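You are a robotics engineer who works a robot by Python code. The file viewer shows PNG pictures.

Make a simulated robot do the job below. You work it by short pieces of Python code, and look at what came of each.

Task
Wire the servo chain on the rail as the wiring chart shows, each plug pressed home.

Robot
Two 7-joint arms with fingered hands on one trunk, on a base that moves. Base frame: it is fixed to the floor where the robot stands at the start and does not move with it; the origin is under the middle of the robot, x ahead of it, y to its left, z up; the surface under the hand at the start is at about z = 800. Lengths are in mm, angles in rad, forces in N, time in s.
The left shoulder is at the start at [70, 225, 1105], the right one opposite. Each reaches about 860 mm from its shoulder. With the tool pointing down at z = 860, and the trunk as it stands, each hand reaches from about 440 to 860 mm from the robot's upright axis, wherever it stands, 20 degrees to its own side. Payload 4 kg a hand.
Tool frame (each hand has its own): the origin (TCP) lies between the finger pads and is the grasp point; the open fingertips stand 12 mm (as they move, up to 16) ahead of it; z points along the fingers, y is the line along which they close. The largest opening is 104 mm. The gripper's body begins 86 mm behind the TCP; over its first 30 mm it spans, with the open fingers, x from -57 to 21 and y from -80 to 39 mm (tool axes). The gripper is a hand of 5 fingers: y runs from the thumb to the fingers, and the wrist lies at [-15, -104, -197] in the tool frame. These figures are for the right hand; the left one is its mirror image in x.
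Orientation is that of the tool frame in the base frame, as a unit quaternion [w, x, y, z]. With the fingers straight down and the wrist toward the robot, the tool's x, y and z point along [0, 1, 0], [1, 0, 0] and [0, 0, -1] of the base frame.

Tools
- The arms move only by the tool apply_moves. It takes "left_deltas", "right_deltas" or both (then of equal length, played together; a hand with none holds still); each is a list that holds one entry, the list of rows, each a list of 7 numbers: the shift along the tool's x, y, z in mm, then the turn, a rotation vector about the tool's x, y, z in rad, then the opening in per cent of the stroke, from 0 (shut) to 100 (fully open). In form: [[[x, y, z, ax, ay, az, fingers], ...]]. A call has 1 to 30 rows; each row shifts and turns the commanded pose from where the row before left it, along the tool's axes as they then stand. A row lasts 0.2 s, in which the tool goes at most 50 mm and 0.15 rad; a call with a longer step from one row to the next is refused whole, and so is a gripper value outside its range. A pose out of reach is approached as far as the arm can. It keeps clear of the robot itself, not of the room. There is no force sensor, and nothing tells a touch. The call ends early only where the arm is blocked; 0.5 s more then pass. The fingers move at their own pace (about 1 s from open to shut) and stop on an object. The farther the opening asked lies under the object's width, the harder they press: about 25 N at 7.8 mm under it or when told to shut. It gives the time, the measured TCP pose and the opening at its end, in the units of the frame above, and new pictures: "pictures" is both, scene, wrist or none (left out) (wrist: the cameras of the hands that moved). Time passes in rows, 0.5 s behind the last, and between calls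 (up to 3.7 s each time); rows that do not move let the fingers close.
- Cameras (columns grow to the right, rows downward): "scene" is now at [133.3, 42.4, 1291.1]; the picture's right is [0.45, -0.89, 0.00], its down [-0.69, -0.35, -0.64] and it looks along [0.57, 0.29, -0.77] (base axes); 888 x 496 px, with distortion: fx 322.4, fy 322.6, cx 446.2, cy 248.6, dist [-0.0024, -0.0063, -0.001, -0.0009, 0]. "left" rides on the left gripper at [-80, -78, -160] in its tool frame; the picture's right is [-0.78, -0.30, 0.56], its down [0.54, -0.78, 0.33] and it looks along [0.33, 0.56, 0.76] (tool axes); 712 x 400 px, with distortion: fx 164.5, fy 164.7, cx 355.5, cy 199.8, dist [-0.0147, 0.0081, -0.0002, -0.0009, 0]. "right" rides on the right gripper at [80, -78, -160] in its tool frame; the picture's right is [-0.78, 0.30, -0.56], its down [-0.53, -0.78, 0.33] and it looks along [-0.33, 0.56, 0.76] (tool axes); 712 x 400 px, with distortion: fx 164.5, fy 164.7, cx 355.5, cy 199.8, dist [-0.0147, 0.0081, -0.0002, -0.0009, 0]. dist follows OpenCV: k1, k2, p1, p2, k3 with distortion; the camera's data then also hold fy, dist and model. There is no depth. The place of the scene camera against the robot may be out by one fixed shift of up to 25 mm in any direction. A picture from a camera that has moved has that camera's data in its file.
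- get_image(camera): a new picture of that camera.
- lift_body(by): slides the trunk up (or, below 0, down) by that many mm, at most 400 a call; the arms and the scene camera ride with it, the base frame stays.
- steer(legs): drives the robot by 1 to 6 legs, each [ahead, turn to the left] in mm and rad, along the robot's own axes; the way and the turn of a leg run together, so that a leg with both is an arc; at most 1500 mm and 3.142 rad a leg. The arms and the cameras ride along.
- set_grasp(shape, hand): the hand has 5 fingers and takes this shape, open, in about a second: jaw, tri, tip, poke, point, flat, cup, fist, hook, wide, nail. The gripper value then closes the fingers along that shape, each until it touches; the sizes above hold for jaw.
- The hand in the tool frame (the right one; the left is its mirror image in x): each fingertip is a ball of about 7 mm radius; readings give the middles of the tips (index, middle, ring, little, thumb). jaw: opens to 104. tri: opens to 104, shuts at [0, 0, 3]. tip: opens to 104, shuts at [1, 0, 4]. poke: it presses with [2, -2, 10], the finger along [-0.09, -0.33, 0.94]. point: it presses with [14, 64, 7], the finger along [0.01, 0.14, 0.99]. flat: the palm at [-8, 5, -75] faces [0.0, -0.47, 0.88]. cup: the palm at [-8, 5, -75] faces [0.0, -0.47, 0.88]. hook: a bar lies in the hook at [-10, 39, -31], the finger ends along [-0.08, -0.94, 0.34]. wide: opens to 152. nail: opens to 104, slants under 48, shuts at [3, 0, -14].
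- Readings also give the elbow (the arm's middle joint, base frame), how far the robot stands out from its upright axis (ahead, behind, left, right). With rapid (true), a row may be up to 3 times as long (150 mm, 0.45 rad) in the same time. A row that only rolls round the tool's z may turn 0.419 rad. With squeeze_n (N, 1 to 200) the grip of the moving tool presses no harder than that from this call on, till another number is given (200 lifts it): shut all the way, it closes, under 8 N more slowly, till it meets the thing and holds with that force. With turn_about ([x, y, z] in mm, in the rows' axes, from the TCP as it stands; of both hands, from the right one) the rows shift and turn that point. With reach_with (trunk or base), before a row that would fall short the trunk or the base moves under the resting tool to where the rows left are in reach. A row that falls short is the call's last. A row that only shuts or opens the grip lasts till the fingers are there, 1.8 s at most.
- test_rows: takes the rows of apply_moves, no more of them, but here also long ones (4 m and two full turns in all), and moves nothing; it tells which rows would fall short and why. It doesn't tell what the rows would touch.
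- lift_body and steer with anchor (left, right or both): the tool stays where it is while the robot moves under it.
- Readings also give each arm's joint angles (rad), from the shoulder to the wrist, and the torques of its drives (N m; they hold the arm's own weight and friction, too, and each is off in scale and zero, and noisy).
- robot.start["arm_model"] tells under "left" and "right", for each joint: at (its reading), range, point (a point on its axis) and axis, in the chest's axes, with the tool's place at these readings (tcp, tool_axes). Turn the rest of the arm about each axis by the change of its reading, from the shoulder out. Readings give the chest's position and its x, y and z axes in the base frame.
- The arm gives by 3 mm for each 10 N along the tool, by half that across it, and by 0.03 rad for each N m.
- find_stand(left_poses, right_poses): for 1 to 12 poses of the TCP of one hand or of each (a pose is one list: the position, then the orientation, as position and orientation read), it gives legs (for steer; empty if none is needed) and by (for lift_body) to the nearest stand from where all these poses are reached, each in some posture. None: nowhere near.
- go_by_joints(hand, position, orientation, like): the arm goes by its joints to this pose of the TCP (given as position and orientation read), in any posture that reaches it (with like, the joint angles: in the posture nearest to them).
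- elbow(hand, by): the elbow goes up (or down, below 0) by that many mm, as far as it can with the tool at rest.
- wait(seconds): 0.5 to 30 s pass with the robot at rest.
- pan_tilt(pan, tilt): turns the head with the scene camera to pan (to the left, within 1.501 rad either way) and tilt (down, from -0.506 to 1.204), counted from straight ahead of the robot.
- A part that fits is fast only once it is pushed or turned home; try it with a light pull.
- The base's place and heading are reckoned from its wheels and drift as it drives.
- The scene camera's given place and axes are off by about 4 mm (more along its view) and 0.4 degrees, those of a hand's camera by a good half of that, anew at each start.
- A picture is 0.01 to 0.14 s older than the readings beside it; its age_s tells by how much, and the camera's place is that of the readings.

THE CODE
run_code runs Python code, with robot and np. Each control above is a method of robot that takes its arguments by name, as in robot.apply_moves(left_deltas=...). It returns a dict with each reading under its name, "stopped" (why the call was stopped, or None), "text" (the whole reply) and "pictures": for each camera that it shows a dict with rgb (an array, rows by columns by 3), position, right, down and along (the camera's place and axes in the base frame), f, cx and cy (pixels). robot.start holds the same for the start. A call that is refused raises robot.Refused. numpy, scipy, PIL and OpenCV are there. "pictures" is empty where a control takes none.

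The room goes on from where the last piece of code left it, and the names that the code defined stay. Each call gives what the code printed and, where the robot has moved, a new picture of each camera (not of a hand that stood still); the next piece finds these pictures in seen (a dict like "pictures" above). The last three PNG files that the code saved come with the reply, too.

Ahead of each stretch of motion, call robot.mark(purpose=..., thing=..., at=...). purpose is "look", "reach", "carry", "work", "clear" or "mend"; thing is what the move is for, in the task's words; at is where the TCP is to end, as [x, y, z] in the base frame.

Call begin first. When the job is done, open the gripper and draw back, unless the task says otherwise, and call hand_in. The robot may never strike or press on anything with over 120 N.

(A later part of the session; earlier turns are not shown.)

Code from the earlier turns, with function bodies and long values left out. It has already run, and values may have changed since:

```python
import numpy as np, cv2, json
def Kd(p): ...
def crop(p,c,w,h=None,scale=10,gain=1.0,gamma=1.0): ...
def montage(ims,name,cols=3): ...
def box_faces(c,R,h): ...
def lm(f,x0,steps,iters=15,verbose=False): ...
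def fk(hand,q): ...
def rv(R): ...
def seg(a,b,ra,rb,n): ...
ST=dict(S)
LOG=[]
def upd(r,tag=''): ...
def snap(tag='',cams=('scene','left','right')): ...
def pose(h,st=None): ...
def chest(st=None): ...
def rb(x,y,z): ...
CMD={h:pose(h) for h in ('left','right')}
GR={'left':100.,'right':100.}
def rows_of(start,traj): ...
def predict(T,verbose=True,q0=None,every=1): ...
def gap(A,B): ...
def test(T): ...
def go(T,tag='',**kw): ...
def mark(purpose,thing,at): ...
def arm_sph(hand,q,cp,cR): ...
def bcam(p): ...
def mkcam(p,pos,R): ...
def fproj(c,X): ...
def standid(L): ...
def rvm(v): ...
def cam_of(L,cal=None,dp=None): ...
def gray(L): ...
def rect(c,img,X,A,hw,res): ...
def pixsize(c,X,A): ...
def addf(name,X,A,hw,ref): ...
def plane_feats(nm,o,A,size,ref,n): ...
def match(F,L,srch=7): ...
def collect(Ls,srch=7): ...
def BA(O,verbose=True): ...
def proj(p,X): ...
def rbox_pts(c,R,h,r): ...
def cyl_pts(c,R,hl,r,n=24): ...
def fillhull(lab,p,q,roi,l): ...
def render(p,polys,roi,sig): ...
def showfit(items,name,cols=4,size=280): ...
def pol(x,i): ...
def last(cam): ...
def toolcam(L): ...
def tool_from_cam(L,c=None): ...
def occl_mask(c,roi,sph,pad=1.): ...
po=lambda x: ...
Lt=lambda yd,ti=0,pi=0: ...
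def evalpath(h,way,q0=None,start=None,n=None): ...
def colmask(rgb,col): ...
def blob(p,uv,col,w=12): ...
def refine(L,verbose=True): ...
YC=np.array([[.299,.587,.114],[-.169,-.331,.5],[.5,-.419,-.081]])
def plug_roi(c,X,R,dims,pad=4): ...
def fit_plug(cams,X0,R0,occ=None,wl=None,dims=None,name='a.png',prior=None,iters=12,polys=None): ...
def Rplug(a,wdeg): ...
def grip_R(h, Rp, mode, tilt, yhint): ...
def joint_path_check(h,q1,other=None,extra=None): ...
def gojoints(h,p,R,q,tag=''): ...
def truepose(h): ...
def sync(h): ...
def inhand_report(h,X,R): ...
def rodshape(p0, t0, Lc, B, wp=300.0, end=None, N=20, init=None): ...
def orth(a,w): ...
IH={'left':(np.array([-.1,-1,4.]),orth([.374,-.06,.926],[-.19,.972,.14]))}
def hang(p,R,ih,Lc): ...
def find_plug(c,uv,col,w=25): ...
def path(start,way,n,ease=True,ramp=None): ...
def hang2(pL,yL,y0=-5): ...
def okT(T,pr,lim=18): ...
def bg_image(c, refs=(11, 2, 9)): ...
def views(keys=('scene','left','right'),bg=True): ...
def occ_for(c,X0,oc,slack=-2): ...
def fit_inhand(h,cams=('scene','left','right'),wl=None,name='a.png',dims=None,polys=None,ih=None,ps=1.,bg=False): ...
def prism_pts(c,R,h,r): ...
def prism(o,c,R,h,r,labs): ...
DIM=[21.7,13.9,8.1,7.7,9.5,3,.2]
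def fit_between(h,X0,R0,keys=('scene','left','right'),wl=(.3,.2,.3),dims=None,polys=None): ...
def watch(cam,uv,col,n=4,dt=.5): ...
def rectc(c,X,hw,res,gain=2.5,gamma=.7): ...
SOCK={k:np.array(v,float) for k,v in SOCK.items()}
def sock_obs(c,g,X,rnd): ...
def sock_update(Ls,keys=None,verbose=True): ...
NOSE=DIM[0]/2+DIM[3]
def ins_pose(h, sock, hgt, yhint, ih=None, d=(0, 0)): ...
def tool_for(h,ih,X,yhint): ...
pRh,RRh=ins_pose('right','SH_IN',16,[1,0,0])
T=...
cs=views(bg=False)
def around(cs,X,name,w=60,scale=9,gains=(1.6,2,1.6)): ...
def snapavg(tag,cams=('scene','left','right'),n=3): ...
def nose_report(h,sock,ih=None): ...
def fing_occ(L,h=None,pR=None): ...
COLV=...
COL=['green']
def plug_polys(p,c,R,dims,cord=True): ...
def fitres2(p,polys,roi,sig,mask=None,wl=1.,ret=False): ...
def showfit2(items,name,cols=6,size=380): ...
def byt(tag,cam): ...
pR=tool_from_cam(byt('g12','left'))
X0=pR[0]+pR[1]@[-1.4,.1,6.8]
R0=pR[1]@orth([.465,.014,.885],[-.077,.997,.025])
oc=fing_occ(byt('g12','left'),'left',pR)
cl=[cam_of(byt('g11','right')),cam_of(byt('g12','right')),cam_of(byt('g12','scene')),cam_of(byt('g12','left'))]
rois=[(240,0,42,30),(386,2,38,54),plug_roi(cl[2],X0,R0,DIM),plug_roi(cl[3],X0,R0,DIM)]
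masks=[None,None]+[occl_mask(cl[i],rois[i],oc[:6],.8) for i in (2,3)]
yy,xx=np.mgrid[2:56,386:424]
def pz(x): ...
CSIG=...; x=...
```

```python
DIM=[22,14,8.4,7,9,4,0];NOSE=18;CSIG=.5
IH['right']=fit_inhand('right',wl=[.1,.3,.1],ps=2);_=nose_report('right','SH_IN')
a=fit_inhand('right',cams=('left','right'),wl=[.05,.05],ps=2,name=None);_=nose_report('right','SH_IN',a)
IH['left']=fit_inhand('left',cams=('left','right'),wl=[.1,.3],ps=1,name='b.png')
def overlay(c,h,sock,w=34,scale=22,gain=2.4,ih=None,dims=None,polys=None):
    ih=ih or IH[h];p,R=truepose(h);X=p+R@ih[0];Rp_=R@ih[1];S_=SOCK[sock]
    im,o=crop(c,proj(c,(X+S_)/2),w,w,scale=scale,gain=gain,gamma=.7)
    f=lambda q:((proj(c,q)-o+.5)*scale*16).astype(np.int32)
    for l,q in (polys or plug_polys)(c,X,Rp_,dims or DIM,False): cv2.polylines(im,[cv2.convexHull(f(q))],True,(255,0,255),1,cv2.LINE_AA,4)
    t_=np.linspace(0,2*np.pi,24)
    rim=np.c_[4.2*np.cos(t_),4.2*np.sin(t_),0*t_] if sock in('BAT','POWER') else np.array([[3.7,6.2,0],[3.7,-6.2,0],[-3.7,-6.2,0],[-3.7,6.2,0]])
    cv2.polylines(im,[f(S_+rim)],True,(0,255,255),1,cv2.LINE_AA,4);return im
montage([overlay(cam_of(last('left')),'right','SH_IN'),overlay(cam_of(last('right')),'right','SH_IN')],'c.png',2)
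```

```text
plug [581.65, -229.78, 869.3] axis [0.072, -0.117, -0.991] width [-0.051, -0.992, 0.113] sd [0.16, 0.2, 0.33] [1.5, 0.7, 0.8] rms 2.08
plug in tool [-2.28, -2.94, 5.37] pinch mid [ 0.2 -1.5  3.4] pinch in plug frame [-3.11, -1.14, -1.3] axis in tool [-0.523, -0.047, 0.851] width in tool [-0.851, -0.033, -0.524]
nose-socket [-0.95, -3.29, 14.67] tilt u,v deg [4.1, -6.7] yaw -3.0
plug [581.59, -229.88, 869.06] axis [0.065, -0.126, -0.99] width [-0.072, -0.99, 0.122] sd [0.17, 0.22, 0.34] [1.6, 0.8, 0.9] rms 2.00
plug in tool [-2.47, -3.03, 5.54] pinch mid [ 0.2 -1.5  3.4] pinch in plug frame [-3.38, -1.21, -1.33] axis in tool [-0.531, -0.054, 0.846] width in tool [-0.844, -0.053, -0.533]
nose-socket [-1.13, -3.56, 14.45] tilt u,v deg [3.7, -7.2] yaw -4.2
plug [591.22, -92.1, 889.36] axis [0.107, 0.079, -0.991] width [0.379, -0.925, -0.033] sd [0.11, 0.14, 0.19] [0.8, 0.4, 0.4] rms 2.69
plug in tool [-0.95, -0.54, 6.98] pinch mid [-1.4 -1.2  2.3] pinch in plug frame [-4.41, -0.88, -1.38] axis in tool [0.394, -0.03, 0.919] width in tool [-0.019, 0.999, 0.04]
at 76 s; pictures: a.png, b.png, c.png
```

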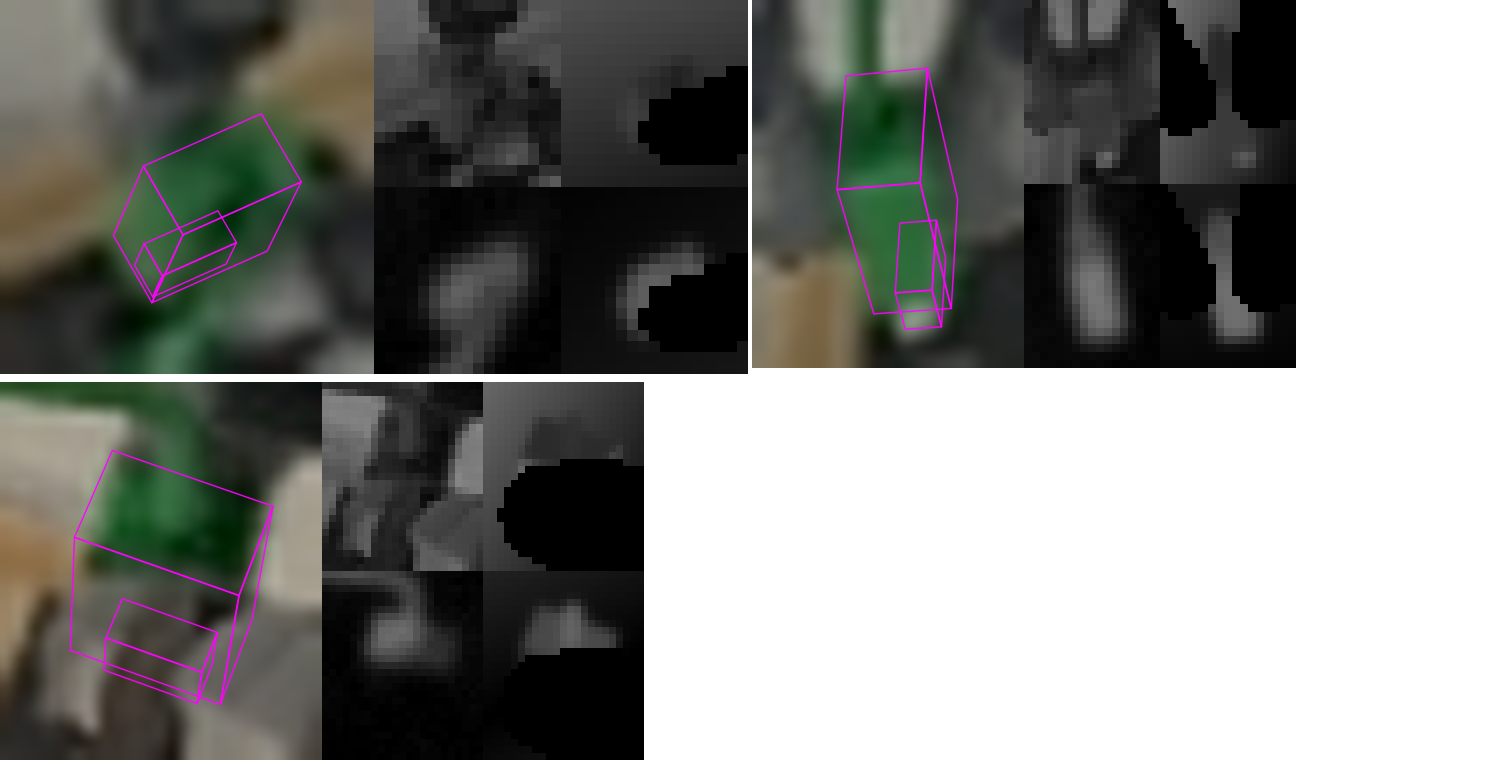

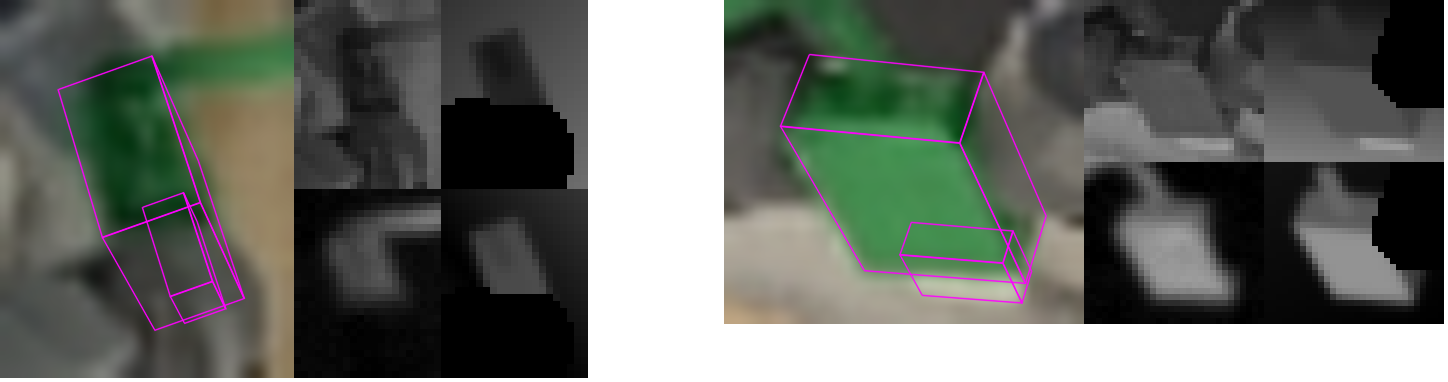

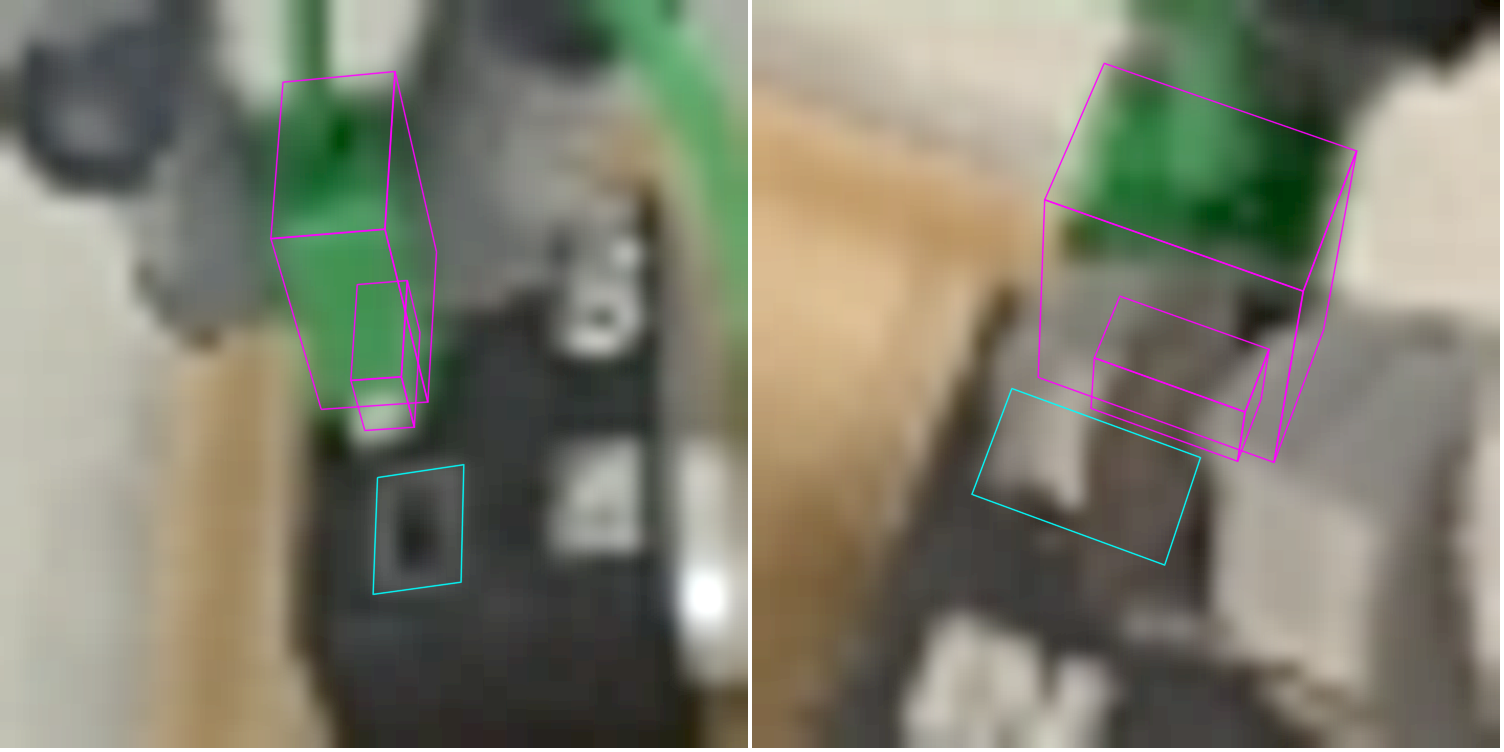

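```python
def pix_rays(c,roi):
    x0,y0,w,h=roi;yy,xx=np.mgrid[y0:y0+h,x0:x0+w];K,d=Kd(c)
    n=cv2.undistortPoints(np.c_[xx.ravel(),yy.ravel()].astype(float)[:,None],K,d)[:,0];v=np.c_[n,np.ones(len(n))]@c['R'].T;return v/np.linalg.norm(v,axis=1)[:,None]
def depth_mask(c,roi,sph,X,R,dims,pad=.8):
    v=pix_rays(c,roi);o=c['position'];tf=np.full(len(v),1e9)
    for s_ in sph:
        d=s_[:3]-o;b=v@d;q=(s_[3]+pad)**2-(d@d-b*b);tf=np.where(q>0,np.minimum(tf,b-np.sqrt(np.maximum(q,0))+pad),tf)
    def hit(lo,hi):
        ol=(o-X)@R;vl=v@R;t1=(lo-ol)/vl;t2=(hi-ol)/vl;a=np.minimum(t1,t2).max(1);b=np.maximum(t1,t2).min(1);return np.where(a<b,a,1e9)
    h=np.array(dims[:3])/2;g=1.2
    tp=np.minimum(hit(-h-g,h+g),hit(np.array([0,-dims[4]/2-g,-dims[5]/2-g]),np.array([h[0]+dims[3]+g,dims[4]/2+g,dims[5]/2+g])))
    return ~((tp<1e8)&(tf<tp+.5)).reshape(roi[3],roi[2])
def fit_plug(cams,X0,R0,occ=None,wl=None,dims=None,name='a.png',prior=None,iters=12,polys=None,extra=None):
    dims=dims or DIM;polys=polys or plug_polys;wl=wl or [0]*len(cams);X0=np.array(X0,float)
    for rep in range(3):
        rois=[plug_roi(c,X0,R0,dims,3) for c in cams]
        masks=[np.ones((r_[3],r_[2]),bool) if occ is None or occ[i] is None else depth_mask(c,r_,occ[i],X0,R0,dims) for i,(c,r_) in enumerate(zip(cams,rois))]
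        for i,c in enumerate(cams):
            if 'keep' in c: r_=rois[i];masks[i]&=c['keep'][r_[1]:r_[1]+r_[3],r_[0]:r_[0]+r_[2]]
            if c.get('nose_only'):
                lw=np.zeros(c['rgb'].shape[:2],np.uint8);q=prism_pts(X0+R0[:,0]*(dims[0]/2+dims[3]*.7),R0,[dims[3]*.3,dims[4]/2,dims[5]/2],.1)
                cv2.fillConvexPoly(lw,cv2.convexHull(np.round(proj(c,q)).astype(np.int32)),1);c['lw']=cv2.dilate(lw,np.ones((3,3),np.uint8)).astype(float)
        def f(x):
            X=X0+x[:3];R=R0@rvm(x[3:])
            r=[fitres2(c,polys(c,X,R,dims),rois[i],.55,masks[i],wl[i]) for i,c in enumerate(cams)]
            if prior: r.append(prior(X,R)*8)
            return np.concatenate(r)
        x,sd,rms=lm(f,np.zeros(6),np.array([.3,.3,.3,.04,.025,.025])*(2 if rep==0 else 1),iters)
        X0=X0+x[:3];R0=R0@rvm(x[3:])
    print('plug',np.round(X0,2).tolist(),'axis',np.round(R0[:,0],3).tolist(),'width',np.round(R0[:,1],3).tolist(),'sd',np.round(sd[:3]*2,2).tolist(),np.round(np.degrees(sd[3:]*2),1).tolist(),'rms %.2f'%rms)
    if name: showfit2([(c,polys(c,X0,R0,dims),rois[i],.55,masks[i]) for i,c in enumerate(cams)],name)
    return X0,R0
def fit_inhand(h,cams=('scene','left','right'),wl=None,name='a.png',dims=None,polys=None,ih=None,ps=1.,bg=False,nose=True):
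    cs={k:refine(last(k),False) for k in set(cams)|{h}};pR=truepose(h);ih=ih or IH[h];oc=fing_occ(last(h),h,pR)
    for k,c in cs.items():
        if bg: c['bg']=bg_image(c)
        elif nose and k not in (h,'scene'): c['nose_only']=True
    X0=pR[0]+pR[1]@ih[0];R0=pR[1]@ih[1]
    X,R=fit_plug([cs[k] for k in cams],X0,R0,occ=[oc]*len(cams),wl=wl or [0 if k in (h,'scene') else .8 for k in cams],name=name,dims=dims,polys=polys,prior=lambda X,R:np.r_[(X-X0)/1.5,rv(R@R0.T)/.1]/ps)
    return inhand_report(h,X,R)
def fit_between(h,X0,R0,keys=('scene','left','right'),wl=(.3,.2,.3),dims=None,polys=None):
    cs=views(keys);oc=fing_occ(last(h),h,truepose(h))
    X,R=fit_plug(cs,X0,R0,occ=[oc]*len(cs),wl=list(wl),dims=dims,polys=polys,prior=lambda X,R:np.r_[(X-X0)/4,rv(R@R0.T)/.1])
    return X,R,inhand_report(h,X,R)
a=fit_inhand('right',ps=2,name=None);_=nose_report('right','SH_IN',a)
IH['right']=fit_inhand('right',cams=('left','right'),ps=2);_=nose_report('right','SH_IN')
montage([overlay(cam_of(last('left')),'right','SH_IN'),overlay(cam_of(last('right')),'right','SH_IN')],'c.png',2)
```

```text
plug [581.72, -229.54, 869.72] axis [0.086, -0.102, -0.991] width [-0.02, -0.995, 0.101] sd [0.15, 0.17, 0.28] [1.2, 0.4, 0.6] rms 2.12
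plug in tool [-1.89, -2.82, 5.1] pinch mid [ 0.2 -1.5  3.4] pinch in plug frame [-2.64, -0.95, -1.28] axis in tool [-0.51, -0.034, 0.86] width in tool [-0.86, -0.003, -0.51]
nose-socket [-0.64, -2.78, 15.08] tilt u,v deg [4.9, -5.8] yaw -1.1
plug [581.79, -229.69, 869.4] axis [0.088, -0.114, -0.99] width [-0.015, -0.993, 0.114] sd [0.14, 0.17, 0.28] [1.2, 0.4, 0.6] rms 2.07
plug in tool [-2.16, -2.79, 5.34] pinch mid [ 0.2 -1.5  3.4] pinch in plug frame [-3.0, -1.02, -1.25] axis in tool [-0.521, -0.032, 0.853] width in tool [-0.854, 0.002, -0.521]
nose-socket [-0.53, -3.15, 14.78] tilt u,v deg [5.0, -6.6] yaw -0.9
at 76 s; pictures: a.png, c.png
```

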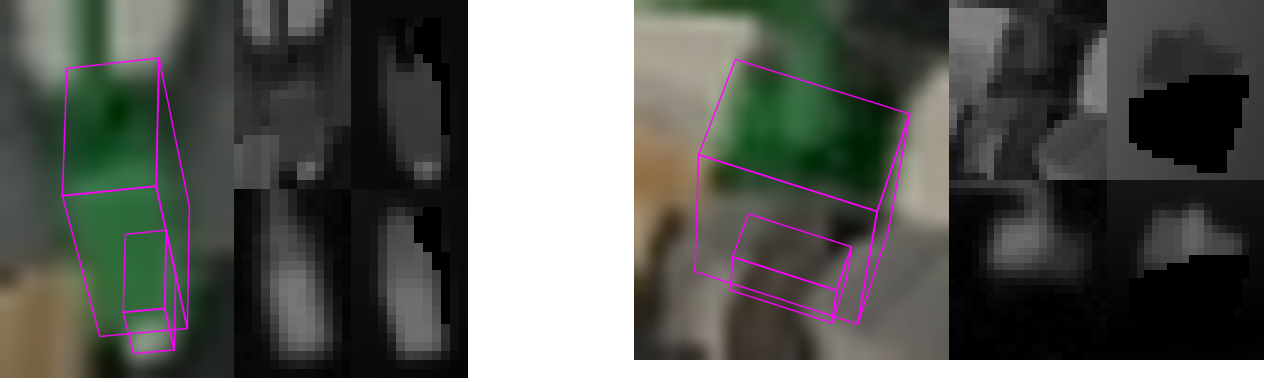

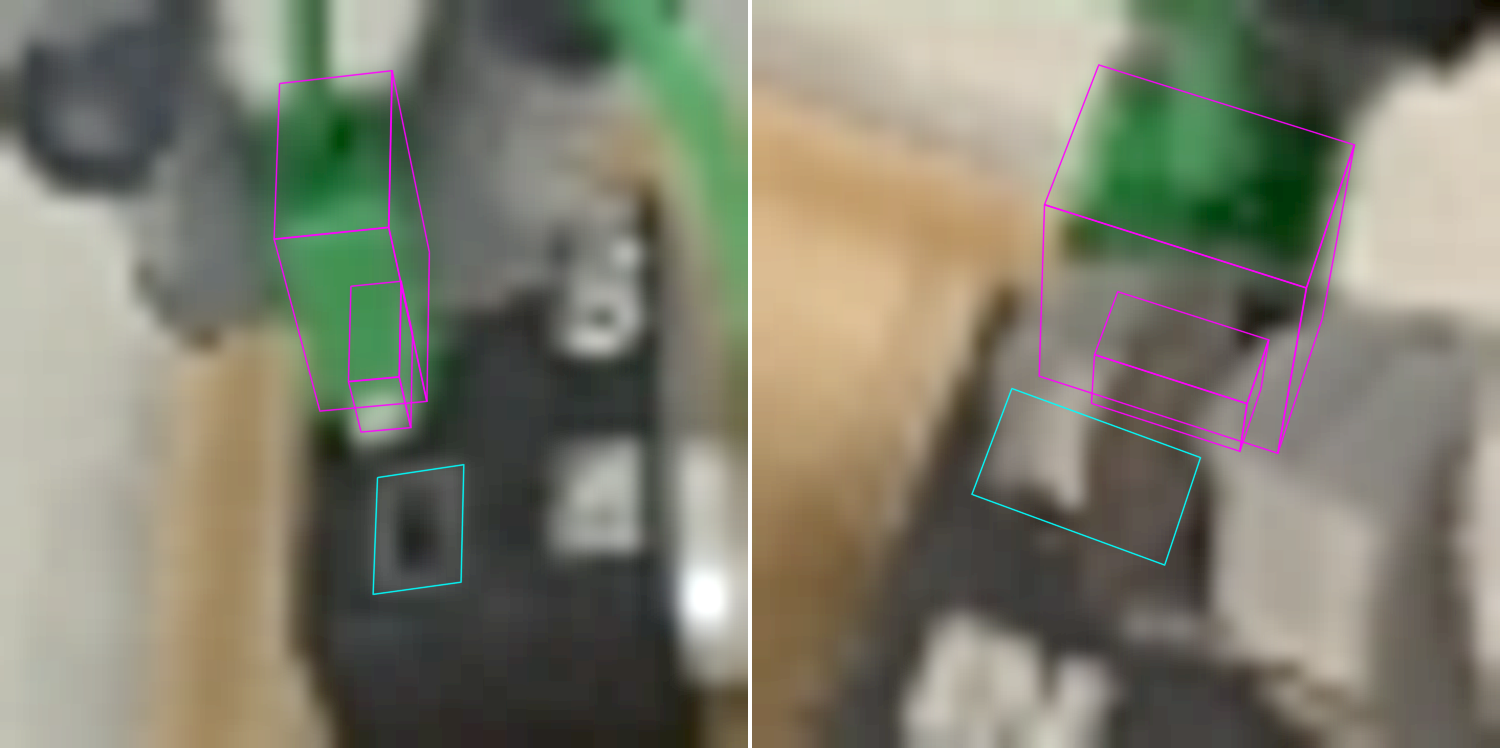

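```python
IH['right']=(np.array([-2.05,-2.8,5.3]),orth([-.512,-.04,.858],[-.857,0,-.514]))
sync('right');p1,R1=ins_pose('right','SH_IN',2.5,[1,0,0])
T={'right':path((*CMD['right'],0),[(p1+[0,0,4],R1,0),(p1,R1,0)],4,False)};pr=predict(T,every=3)
if okT(T,pr):
    go(T,'g16');print(ST['right_fingertips'],ST['right_joint torques'])
    pp=snapavg('g16')
    IH['right']=fit_inhand('right',cams=('left','right'),ps=1);_=nose_report('right','SH_IN')
    montage([overlay(cam_of(last('left')),'right','SH_IN'),overlay(cam_of(last('right')),'right','SH_IN')],'c.png',2)
```

```text
right sync [-0.2  1.  -0.4] [-0.2 -0.  -0.2]
r 0 [ 585. -230.  875.] ok elb [ 172. -320. 1139.] arm 59 rwall hand 56 cyc -0.13 0.76 -0.30 1.62 1.38 -0.58 -0.30
r 3 [ 586. -230.  863.] ok elb [ 187. -318. 1133.] arm 47 rwall hand 46 rwall -0.07 0.73 -0.31 1.52 1.49 -0.66 -0.36
min clearance 46 rwall
['every row is in reach']
right err [ 1.1 -1.9  1.1] deg [ 0.4 -0.3  0.2]
t 77.6 chest [ 228.3  127.5 1383.4] head -14.3
right p [ 587.6 -231.4  864.1] open 2.2 elbow [ 189.2 -317.2 1132.4] q -0.07 0.73 -0.31 1.51 1.50 -0.67 -0.38 arm 45 rwall hand 42 rwall
[[0.7, 7.4, 3.6], [-8.3, -3.5, -58.5], [-24.7, -4.4, -65.6], [-36.9, -6.4, -70.2], [-0.2, -10.3, 3.1]] [5.81, 8.15, 5.7, 4.94, 0.33, 0.46, -0.18]
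plug [585.02, -228.03, 858.51] axis [0.018, -0.025, -1.0] width [-0.001, -1.0, 0.025] sd [0.12, 0.13, 0.25] [1.1, 0.4, 0.6] rms 1.99
plug in tool [-2.2, -2.66, 5.25] pinch mid [ 0.2 -1.5  3.4] pinch in plug frame [-2.95, -1.04, -1.14] axis in tool [-0.539, -0.024, 0.842] width in tool [-0.842, -0.004, -0.54]
nose-socket [1.44, 0.12, 3.72] tilt u,v deg [1.0, -1.4] yaw -0.1
at 78 s; pictures: scene, right, a.png, c.png
```

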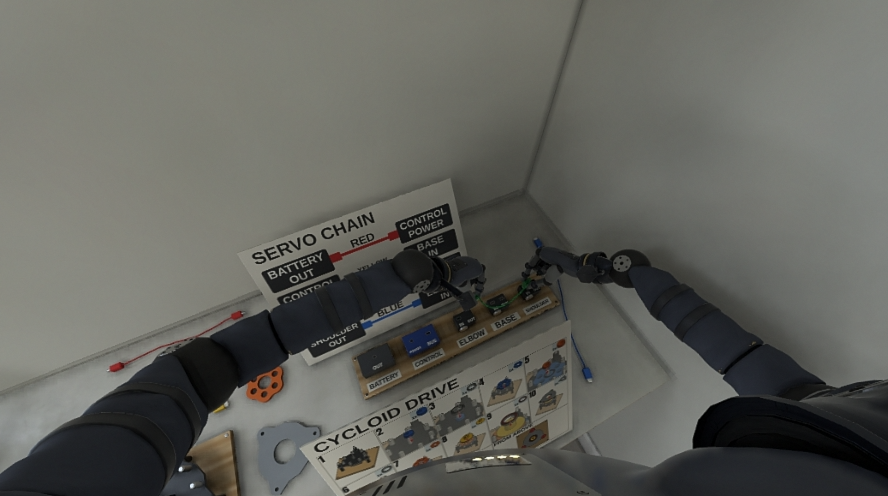

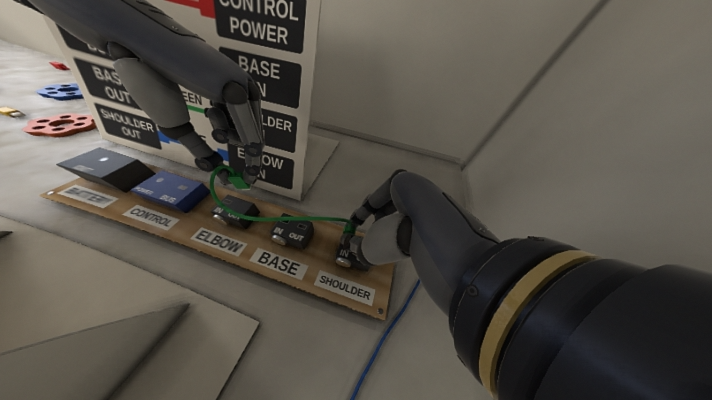

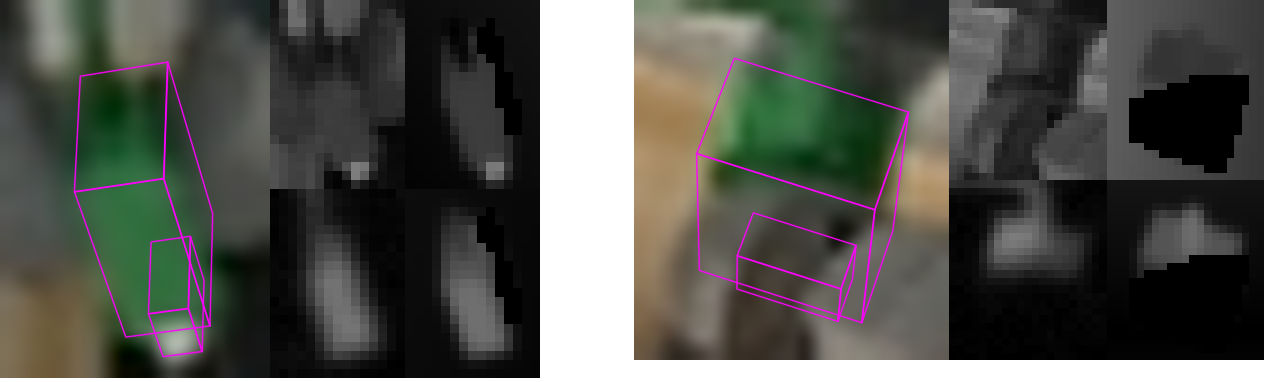

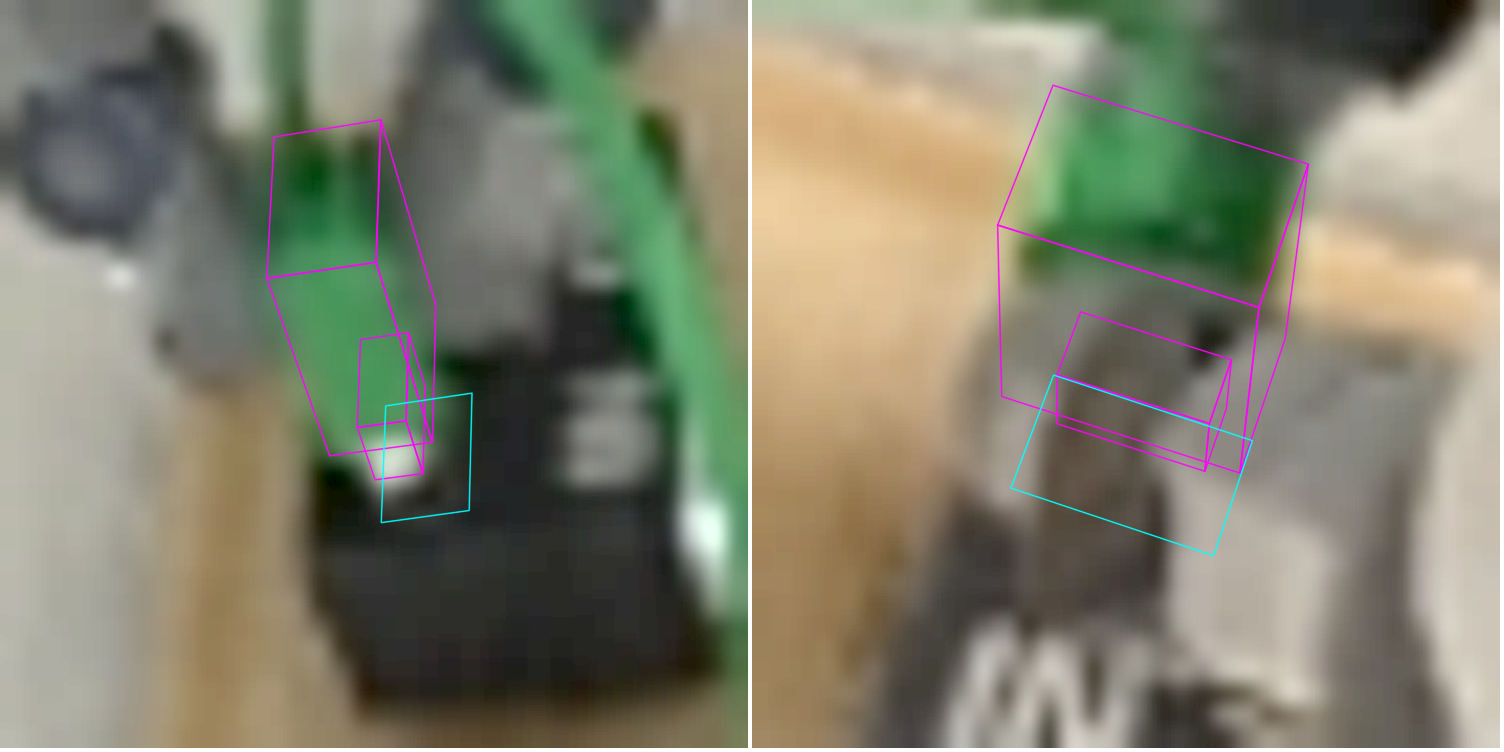

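```python
def step(h,d,n=2,tag='',rot=None,g=None,about=None,**kw):
    p,R=CMD[h];d=np.array(d,float);tr=[]
    for i in range(1,n+1):
        Q=np.eye(3) if rot is None else rvm(np.array(rot)*i/n);c=p if about is None else about
        tr.append((c+Q@(p-c)+d*i/n,Q@R,GR[h] if g is None else g))
    r=upd(robot.apply_moves(**{h+'_deltas':[rows_of(CMD[h],tr)]},**kw),tag);CMD[h]=tr[-1][:2];GR[h]=tr[-1][2]
    print('step',h,d,'read err',pose(h)[0]-CMD[h][0],'open',ST[h+'_opening'],'tq',ST[h+'_joint torques']);return r
def check(h,sock,tag,ps=1,**kw):
    oh='left' if h=='right' else 'right'
    snapavg(tag,('left','right'));IH[h]=fit_inhand(h,cams=('left','right'),ps=ps,**kw);d=nose_report(h,sock)
    print('true-cmd',truepose(h)[0]-CMD[h][0])
    montage([overlay(cam_of(last(k)),h,sock,dims=kw.get('dims'),polys=kw.get('polys')) for k in (oh,h)],'c.png',2);return d
mark('work','green plug into SHOULDER IN',CMD['right'][0]-[0,0,11])
step('right',[-1.4,-.1,-3.4],2,'g17');d=check('right','SH_IN','g17')
```

```text
step right [-1.4 -0.1 -3.4] read err [ 1.4 -1.6  2.8] open 1.8 tq [5.13, 8.11, 5.78, 4.87, 0.21, 0.45, -0.23]
plug [583.56, -228.16, 855.39] axis [0.016, -0.011, -1.0] width [-0.004, -1.0, 0.011] sd [0.1, 0.13, 0.22] [1.0, 0.4, 0.6] rms 2.02
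plug in tool [-1.7, -2.49, 5.44] pinch mid [ 0.2 -1.5  3.4] pinch in plug frame [-2.83, -0.56, -0.96] axis in tool [-0.527, -0.026, 0.85] width in tool [-0.85, -0.007, -0.527]
nose-socket [-0.04, 0.25, 0.59] tilt u,v deg [0.9, -0.6] yaw -0.2
true-cmd [0.7 0.1 1.4]
at 78 s; pictures: scene, right, a.png, c.png
```

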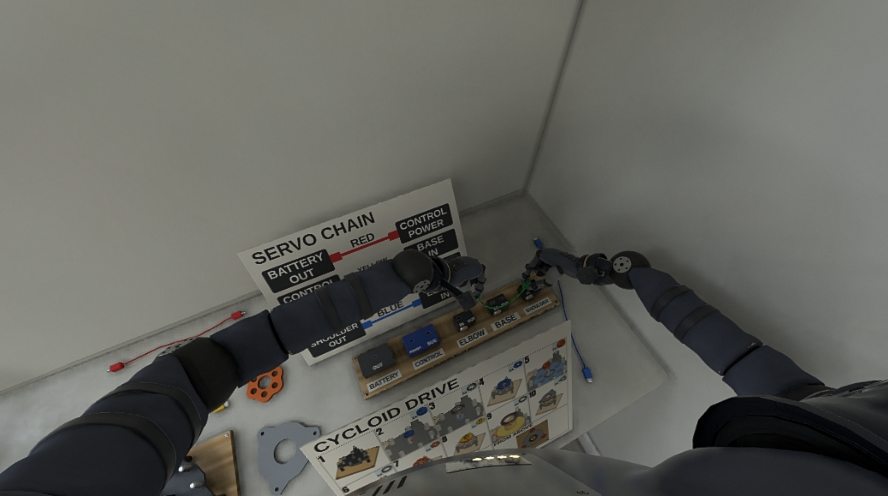

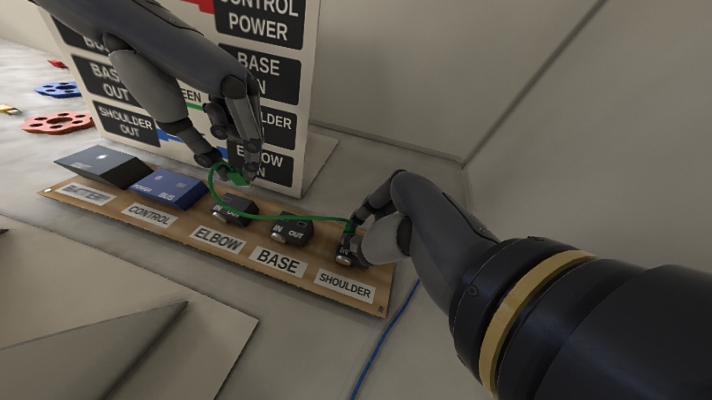

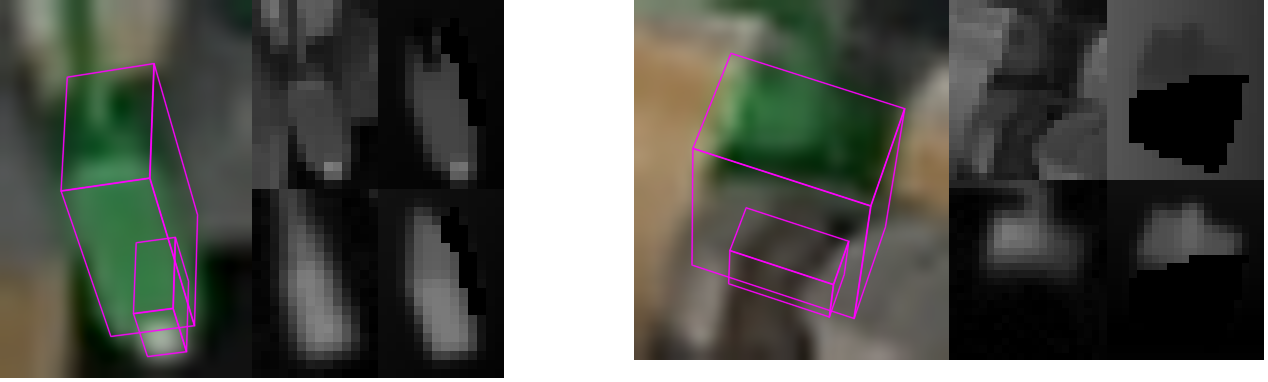

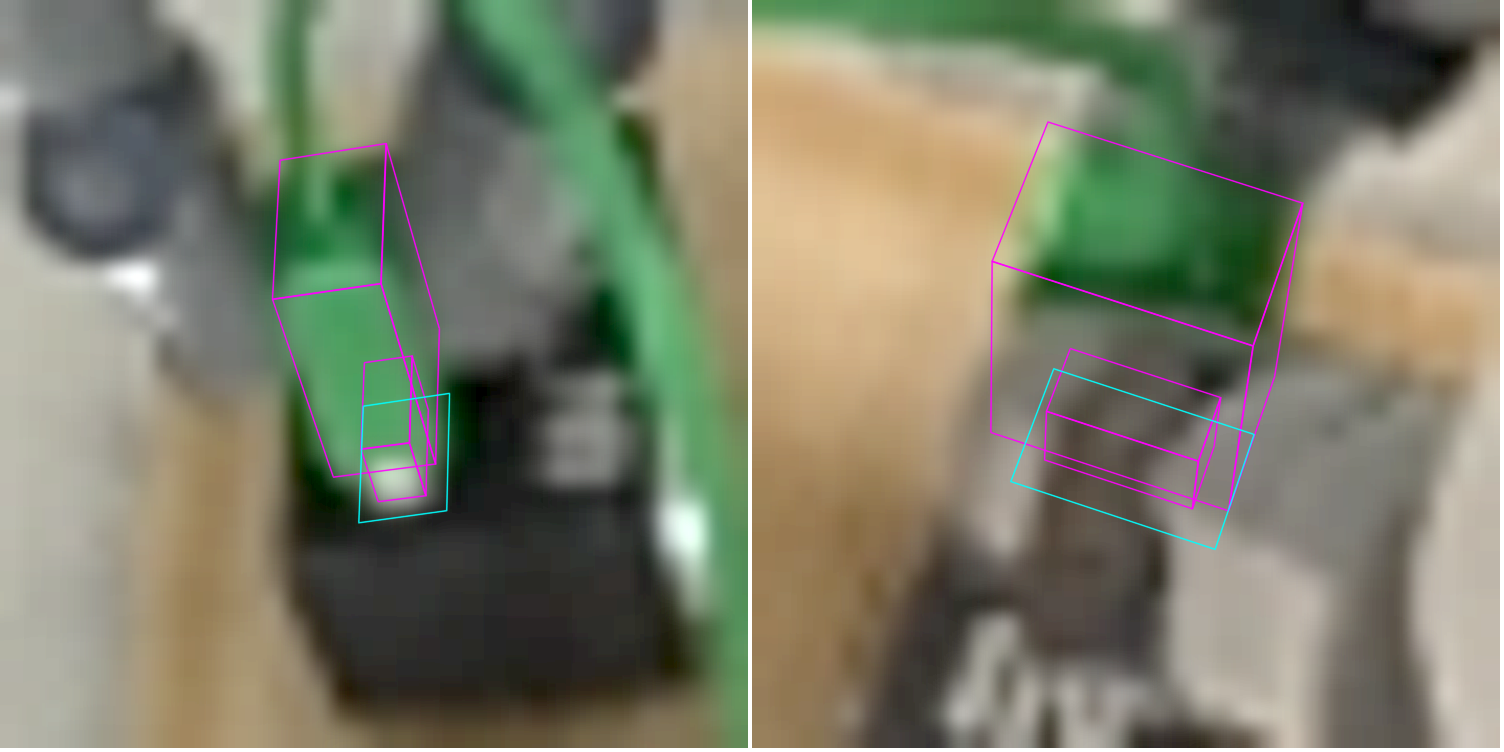

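```python
TQ0={}
def tq_ref(h): TQ0[h]=np.array(ST[h+'_joint torques'])
def force(h):
    cp,cR=chest();p,R,P,A=fk(h,ST[h+'_joint angles']);Jv=np.cross(A,p-P)/1000;dt=np.array(ST[h+'_joint torques'])-TQ0[h]
    w=np.array([1,1,1,1,3,3,3.]);F=np.linalg.lstsq(Jv*w[:,None],dt*w,rcond=None)[0];print('force by hand',cR@F);return cR@F
tq_ref('right')
step('right',[0,-.2,-5],3,'g18');force('right')
ih0=IH['right'];d=check('right','SH_IN','g18')
```

```text
step right [ 0.  -0.2 -5. ] read err [ 2.  -1.1  4. ] open 2.2 tq [3.24, 7.35, 3.65, 4.33, -0.39, 0.24, -0.23]
force by hand [ 0.8  1.6 -5.6]
plug [583.94, -228.77, 853.28] axis [-0.002, -0.004, -1.0] width [-0.05, -0.999, 0.005] sd [0.1, 0.11, 0.22] [0.9, 0.4, 0.5] rms 1.79
plug in tool [-1.57, -2.67, 5.26] pinch mid [ 1.1 -1.2  3.2] pinch in plug frame [-3.21, -1.27, -1.21] axis in tool [-0.521, -0.047, 0.852] width in tool [-0.851, -0.052, -0.523]
nose-socket [0.01, -0.25, -1.52] tilt u,v deg [-0.1, -0.3] yaw -2.8
true-cmd [ 1.3 -0.3  4.1]
at 79 s; pictures: scene, a.png, c.png
```

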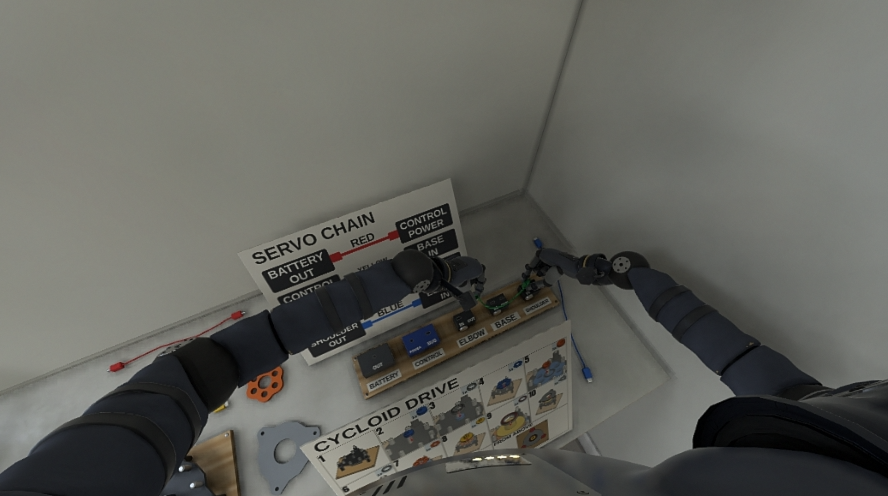

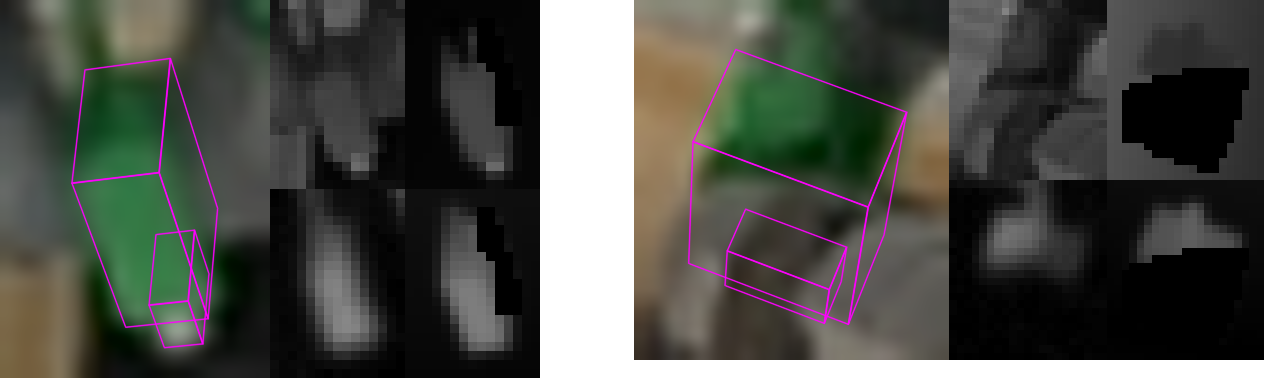

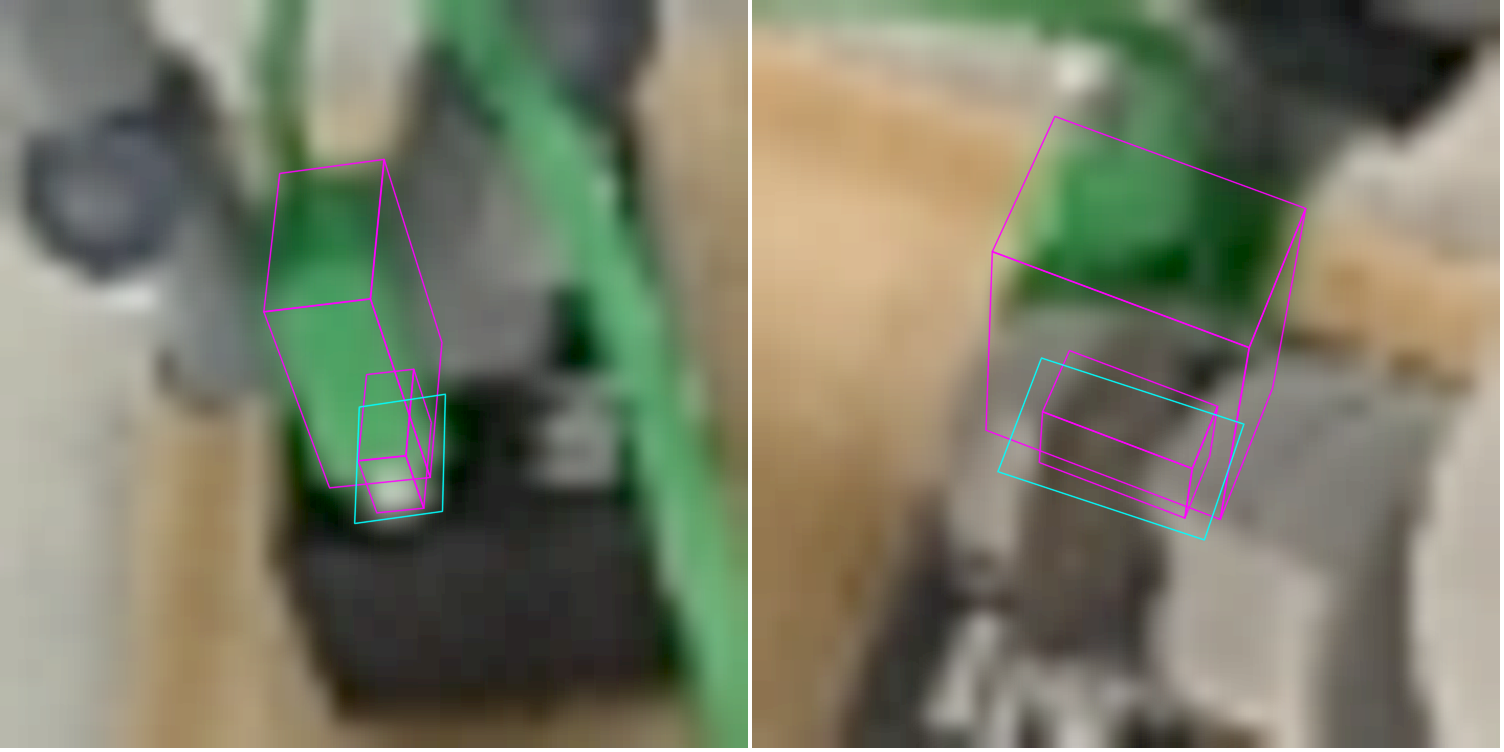

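```python
step('right',[-.3,0,-4],3,'g19');force('right');d=check('right','SH_IN','g19')
```

```text
step right [-0.3  0.  -4. ] read err [ 1.7 -2.9  6.8] open 2.2 tq [1.26, 6.92, 2.77, 2.41, -0.95, 0.03, -0.53]
force by hand [  0.9   1.5 -10.9]
plug [584.29, -229.48, 853.09] axis [-0.023, 0.022, -0.999] width [-0.049, -0.999, -0.021] sd [0.12, 0.13, 0.24] [1.1, 0.4, 0.7] rms 2.16
plug in tool [-0.96, -2.29, 4.6] pinch mid [ 1.7 -1.4  3.1] pinch in plug frame [-2.68, -1.6, -0.67] axis in tool [-0.498, -0.071, 0.864] width in tool [-0.863, -0.052, -0.502]
nose-socket [-0.04, -0.48, -1.7] tilt u,v deg [-1.3, 1.3] yaw -2.8
true-cmd [ 1.6 -1.2  7. ]
at 80 s; pictures: scene, a.png, c.png
```

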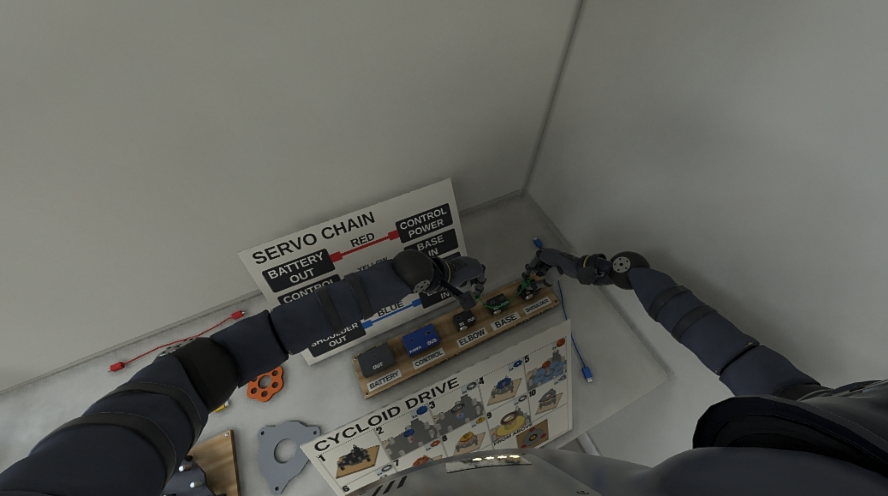

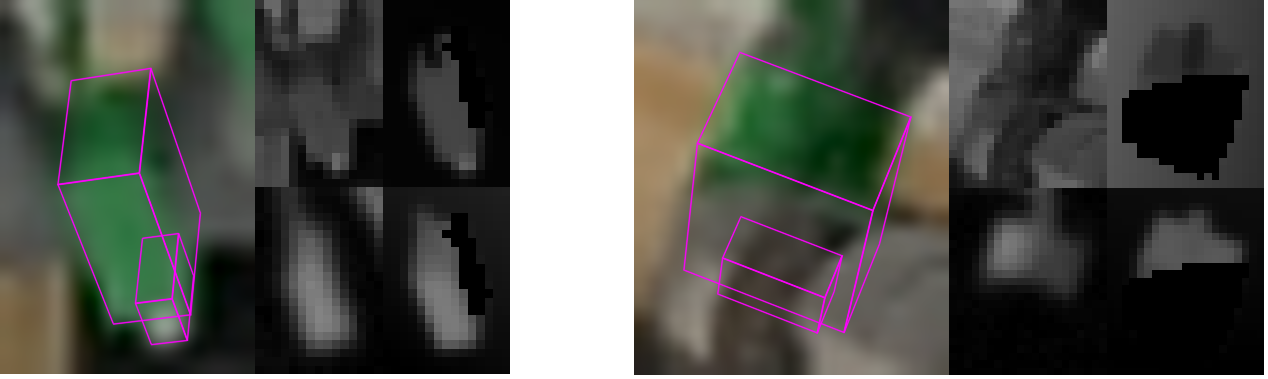

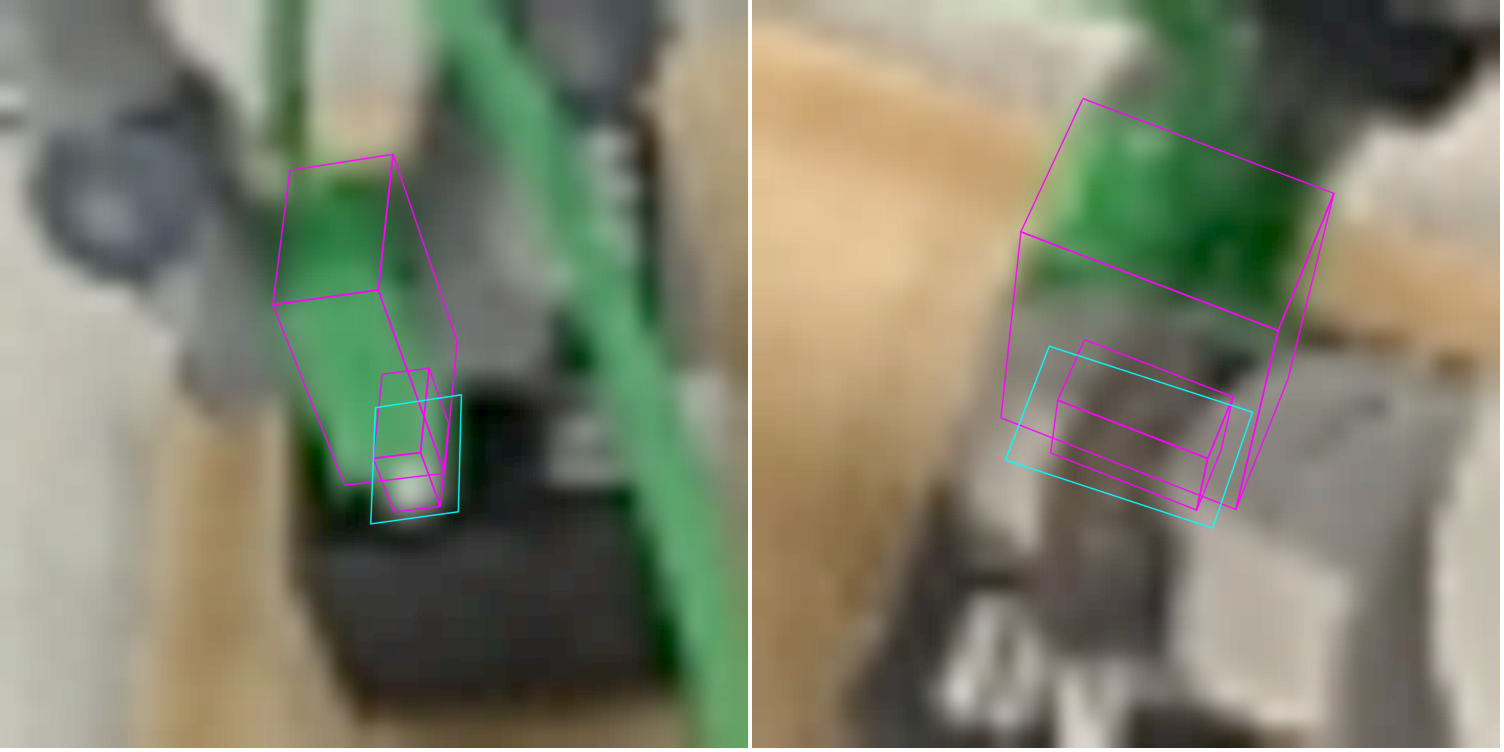

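```python
step('right',[-.5,.8,-4],3,'g20');force('right');d=check('right','SH_IN','g20')
```

```text
step right [-0.5  0.8 -4. ] read err [ 3.  -4.  11.2] open 2.2 tq [-0.5, 5.13, 0.6, 0.99, -1.5, -0.2, -0.48]
force by hand [  3.1   4.  -18.3]
plug [584.81, -230.2, 852.56] axis [-0.037, 0.023, -0.999] width [-0.053, -0.998, -0.021] sd [0.11, 0.13, 0.22] [1.1, 0.4, 0.6] rms 2.17
plug in tool [-0.79, -2.11, 4.21] pinch mid [ 2.  -1.4  3. ] pinch in plug frame [-2.52, -1.89, -0.43] axis in tool [-0.498, -0.088, 0.863] width in tool [-0.863, -0.054, -0.503]
nose-socket [0.24, -1.19, -2.22] tilt u,v deg [-2.1, 1.3] yaw -3.0
true-cmd [ 2.4 -2.6 10.1]
at 81 s; pictures: scene, a.png, c.png
```

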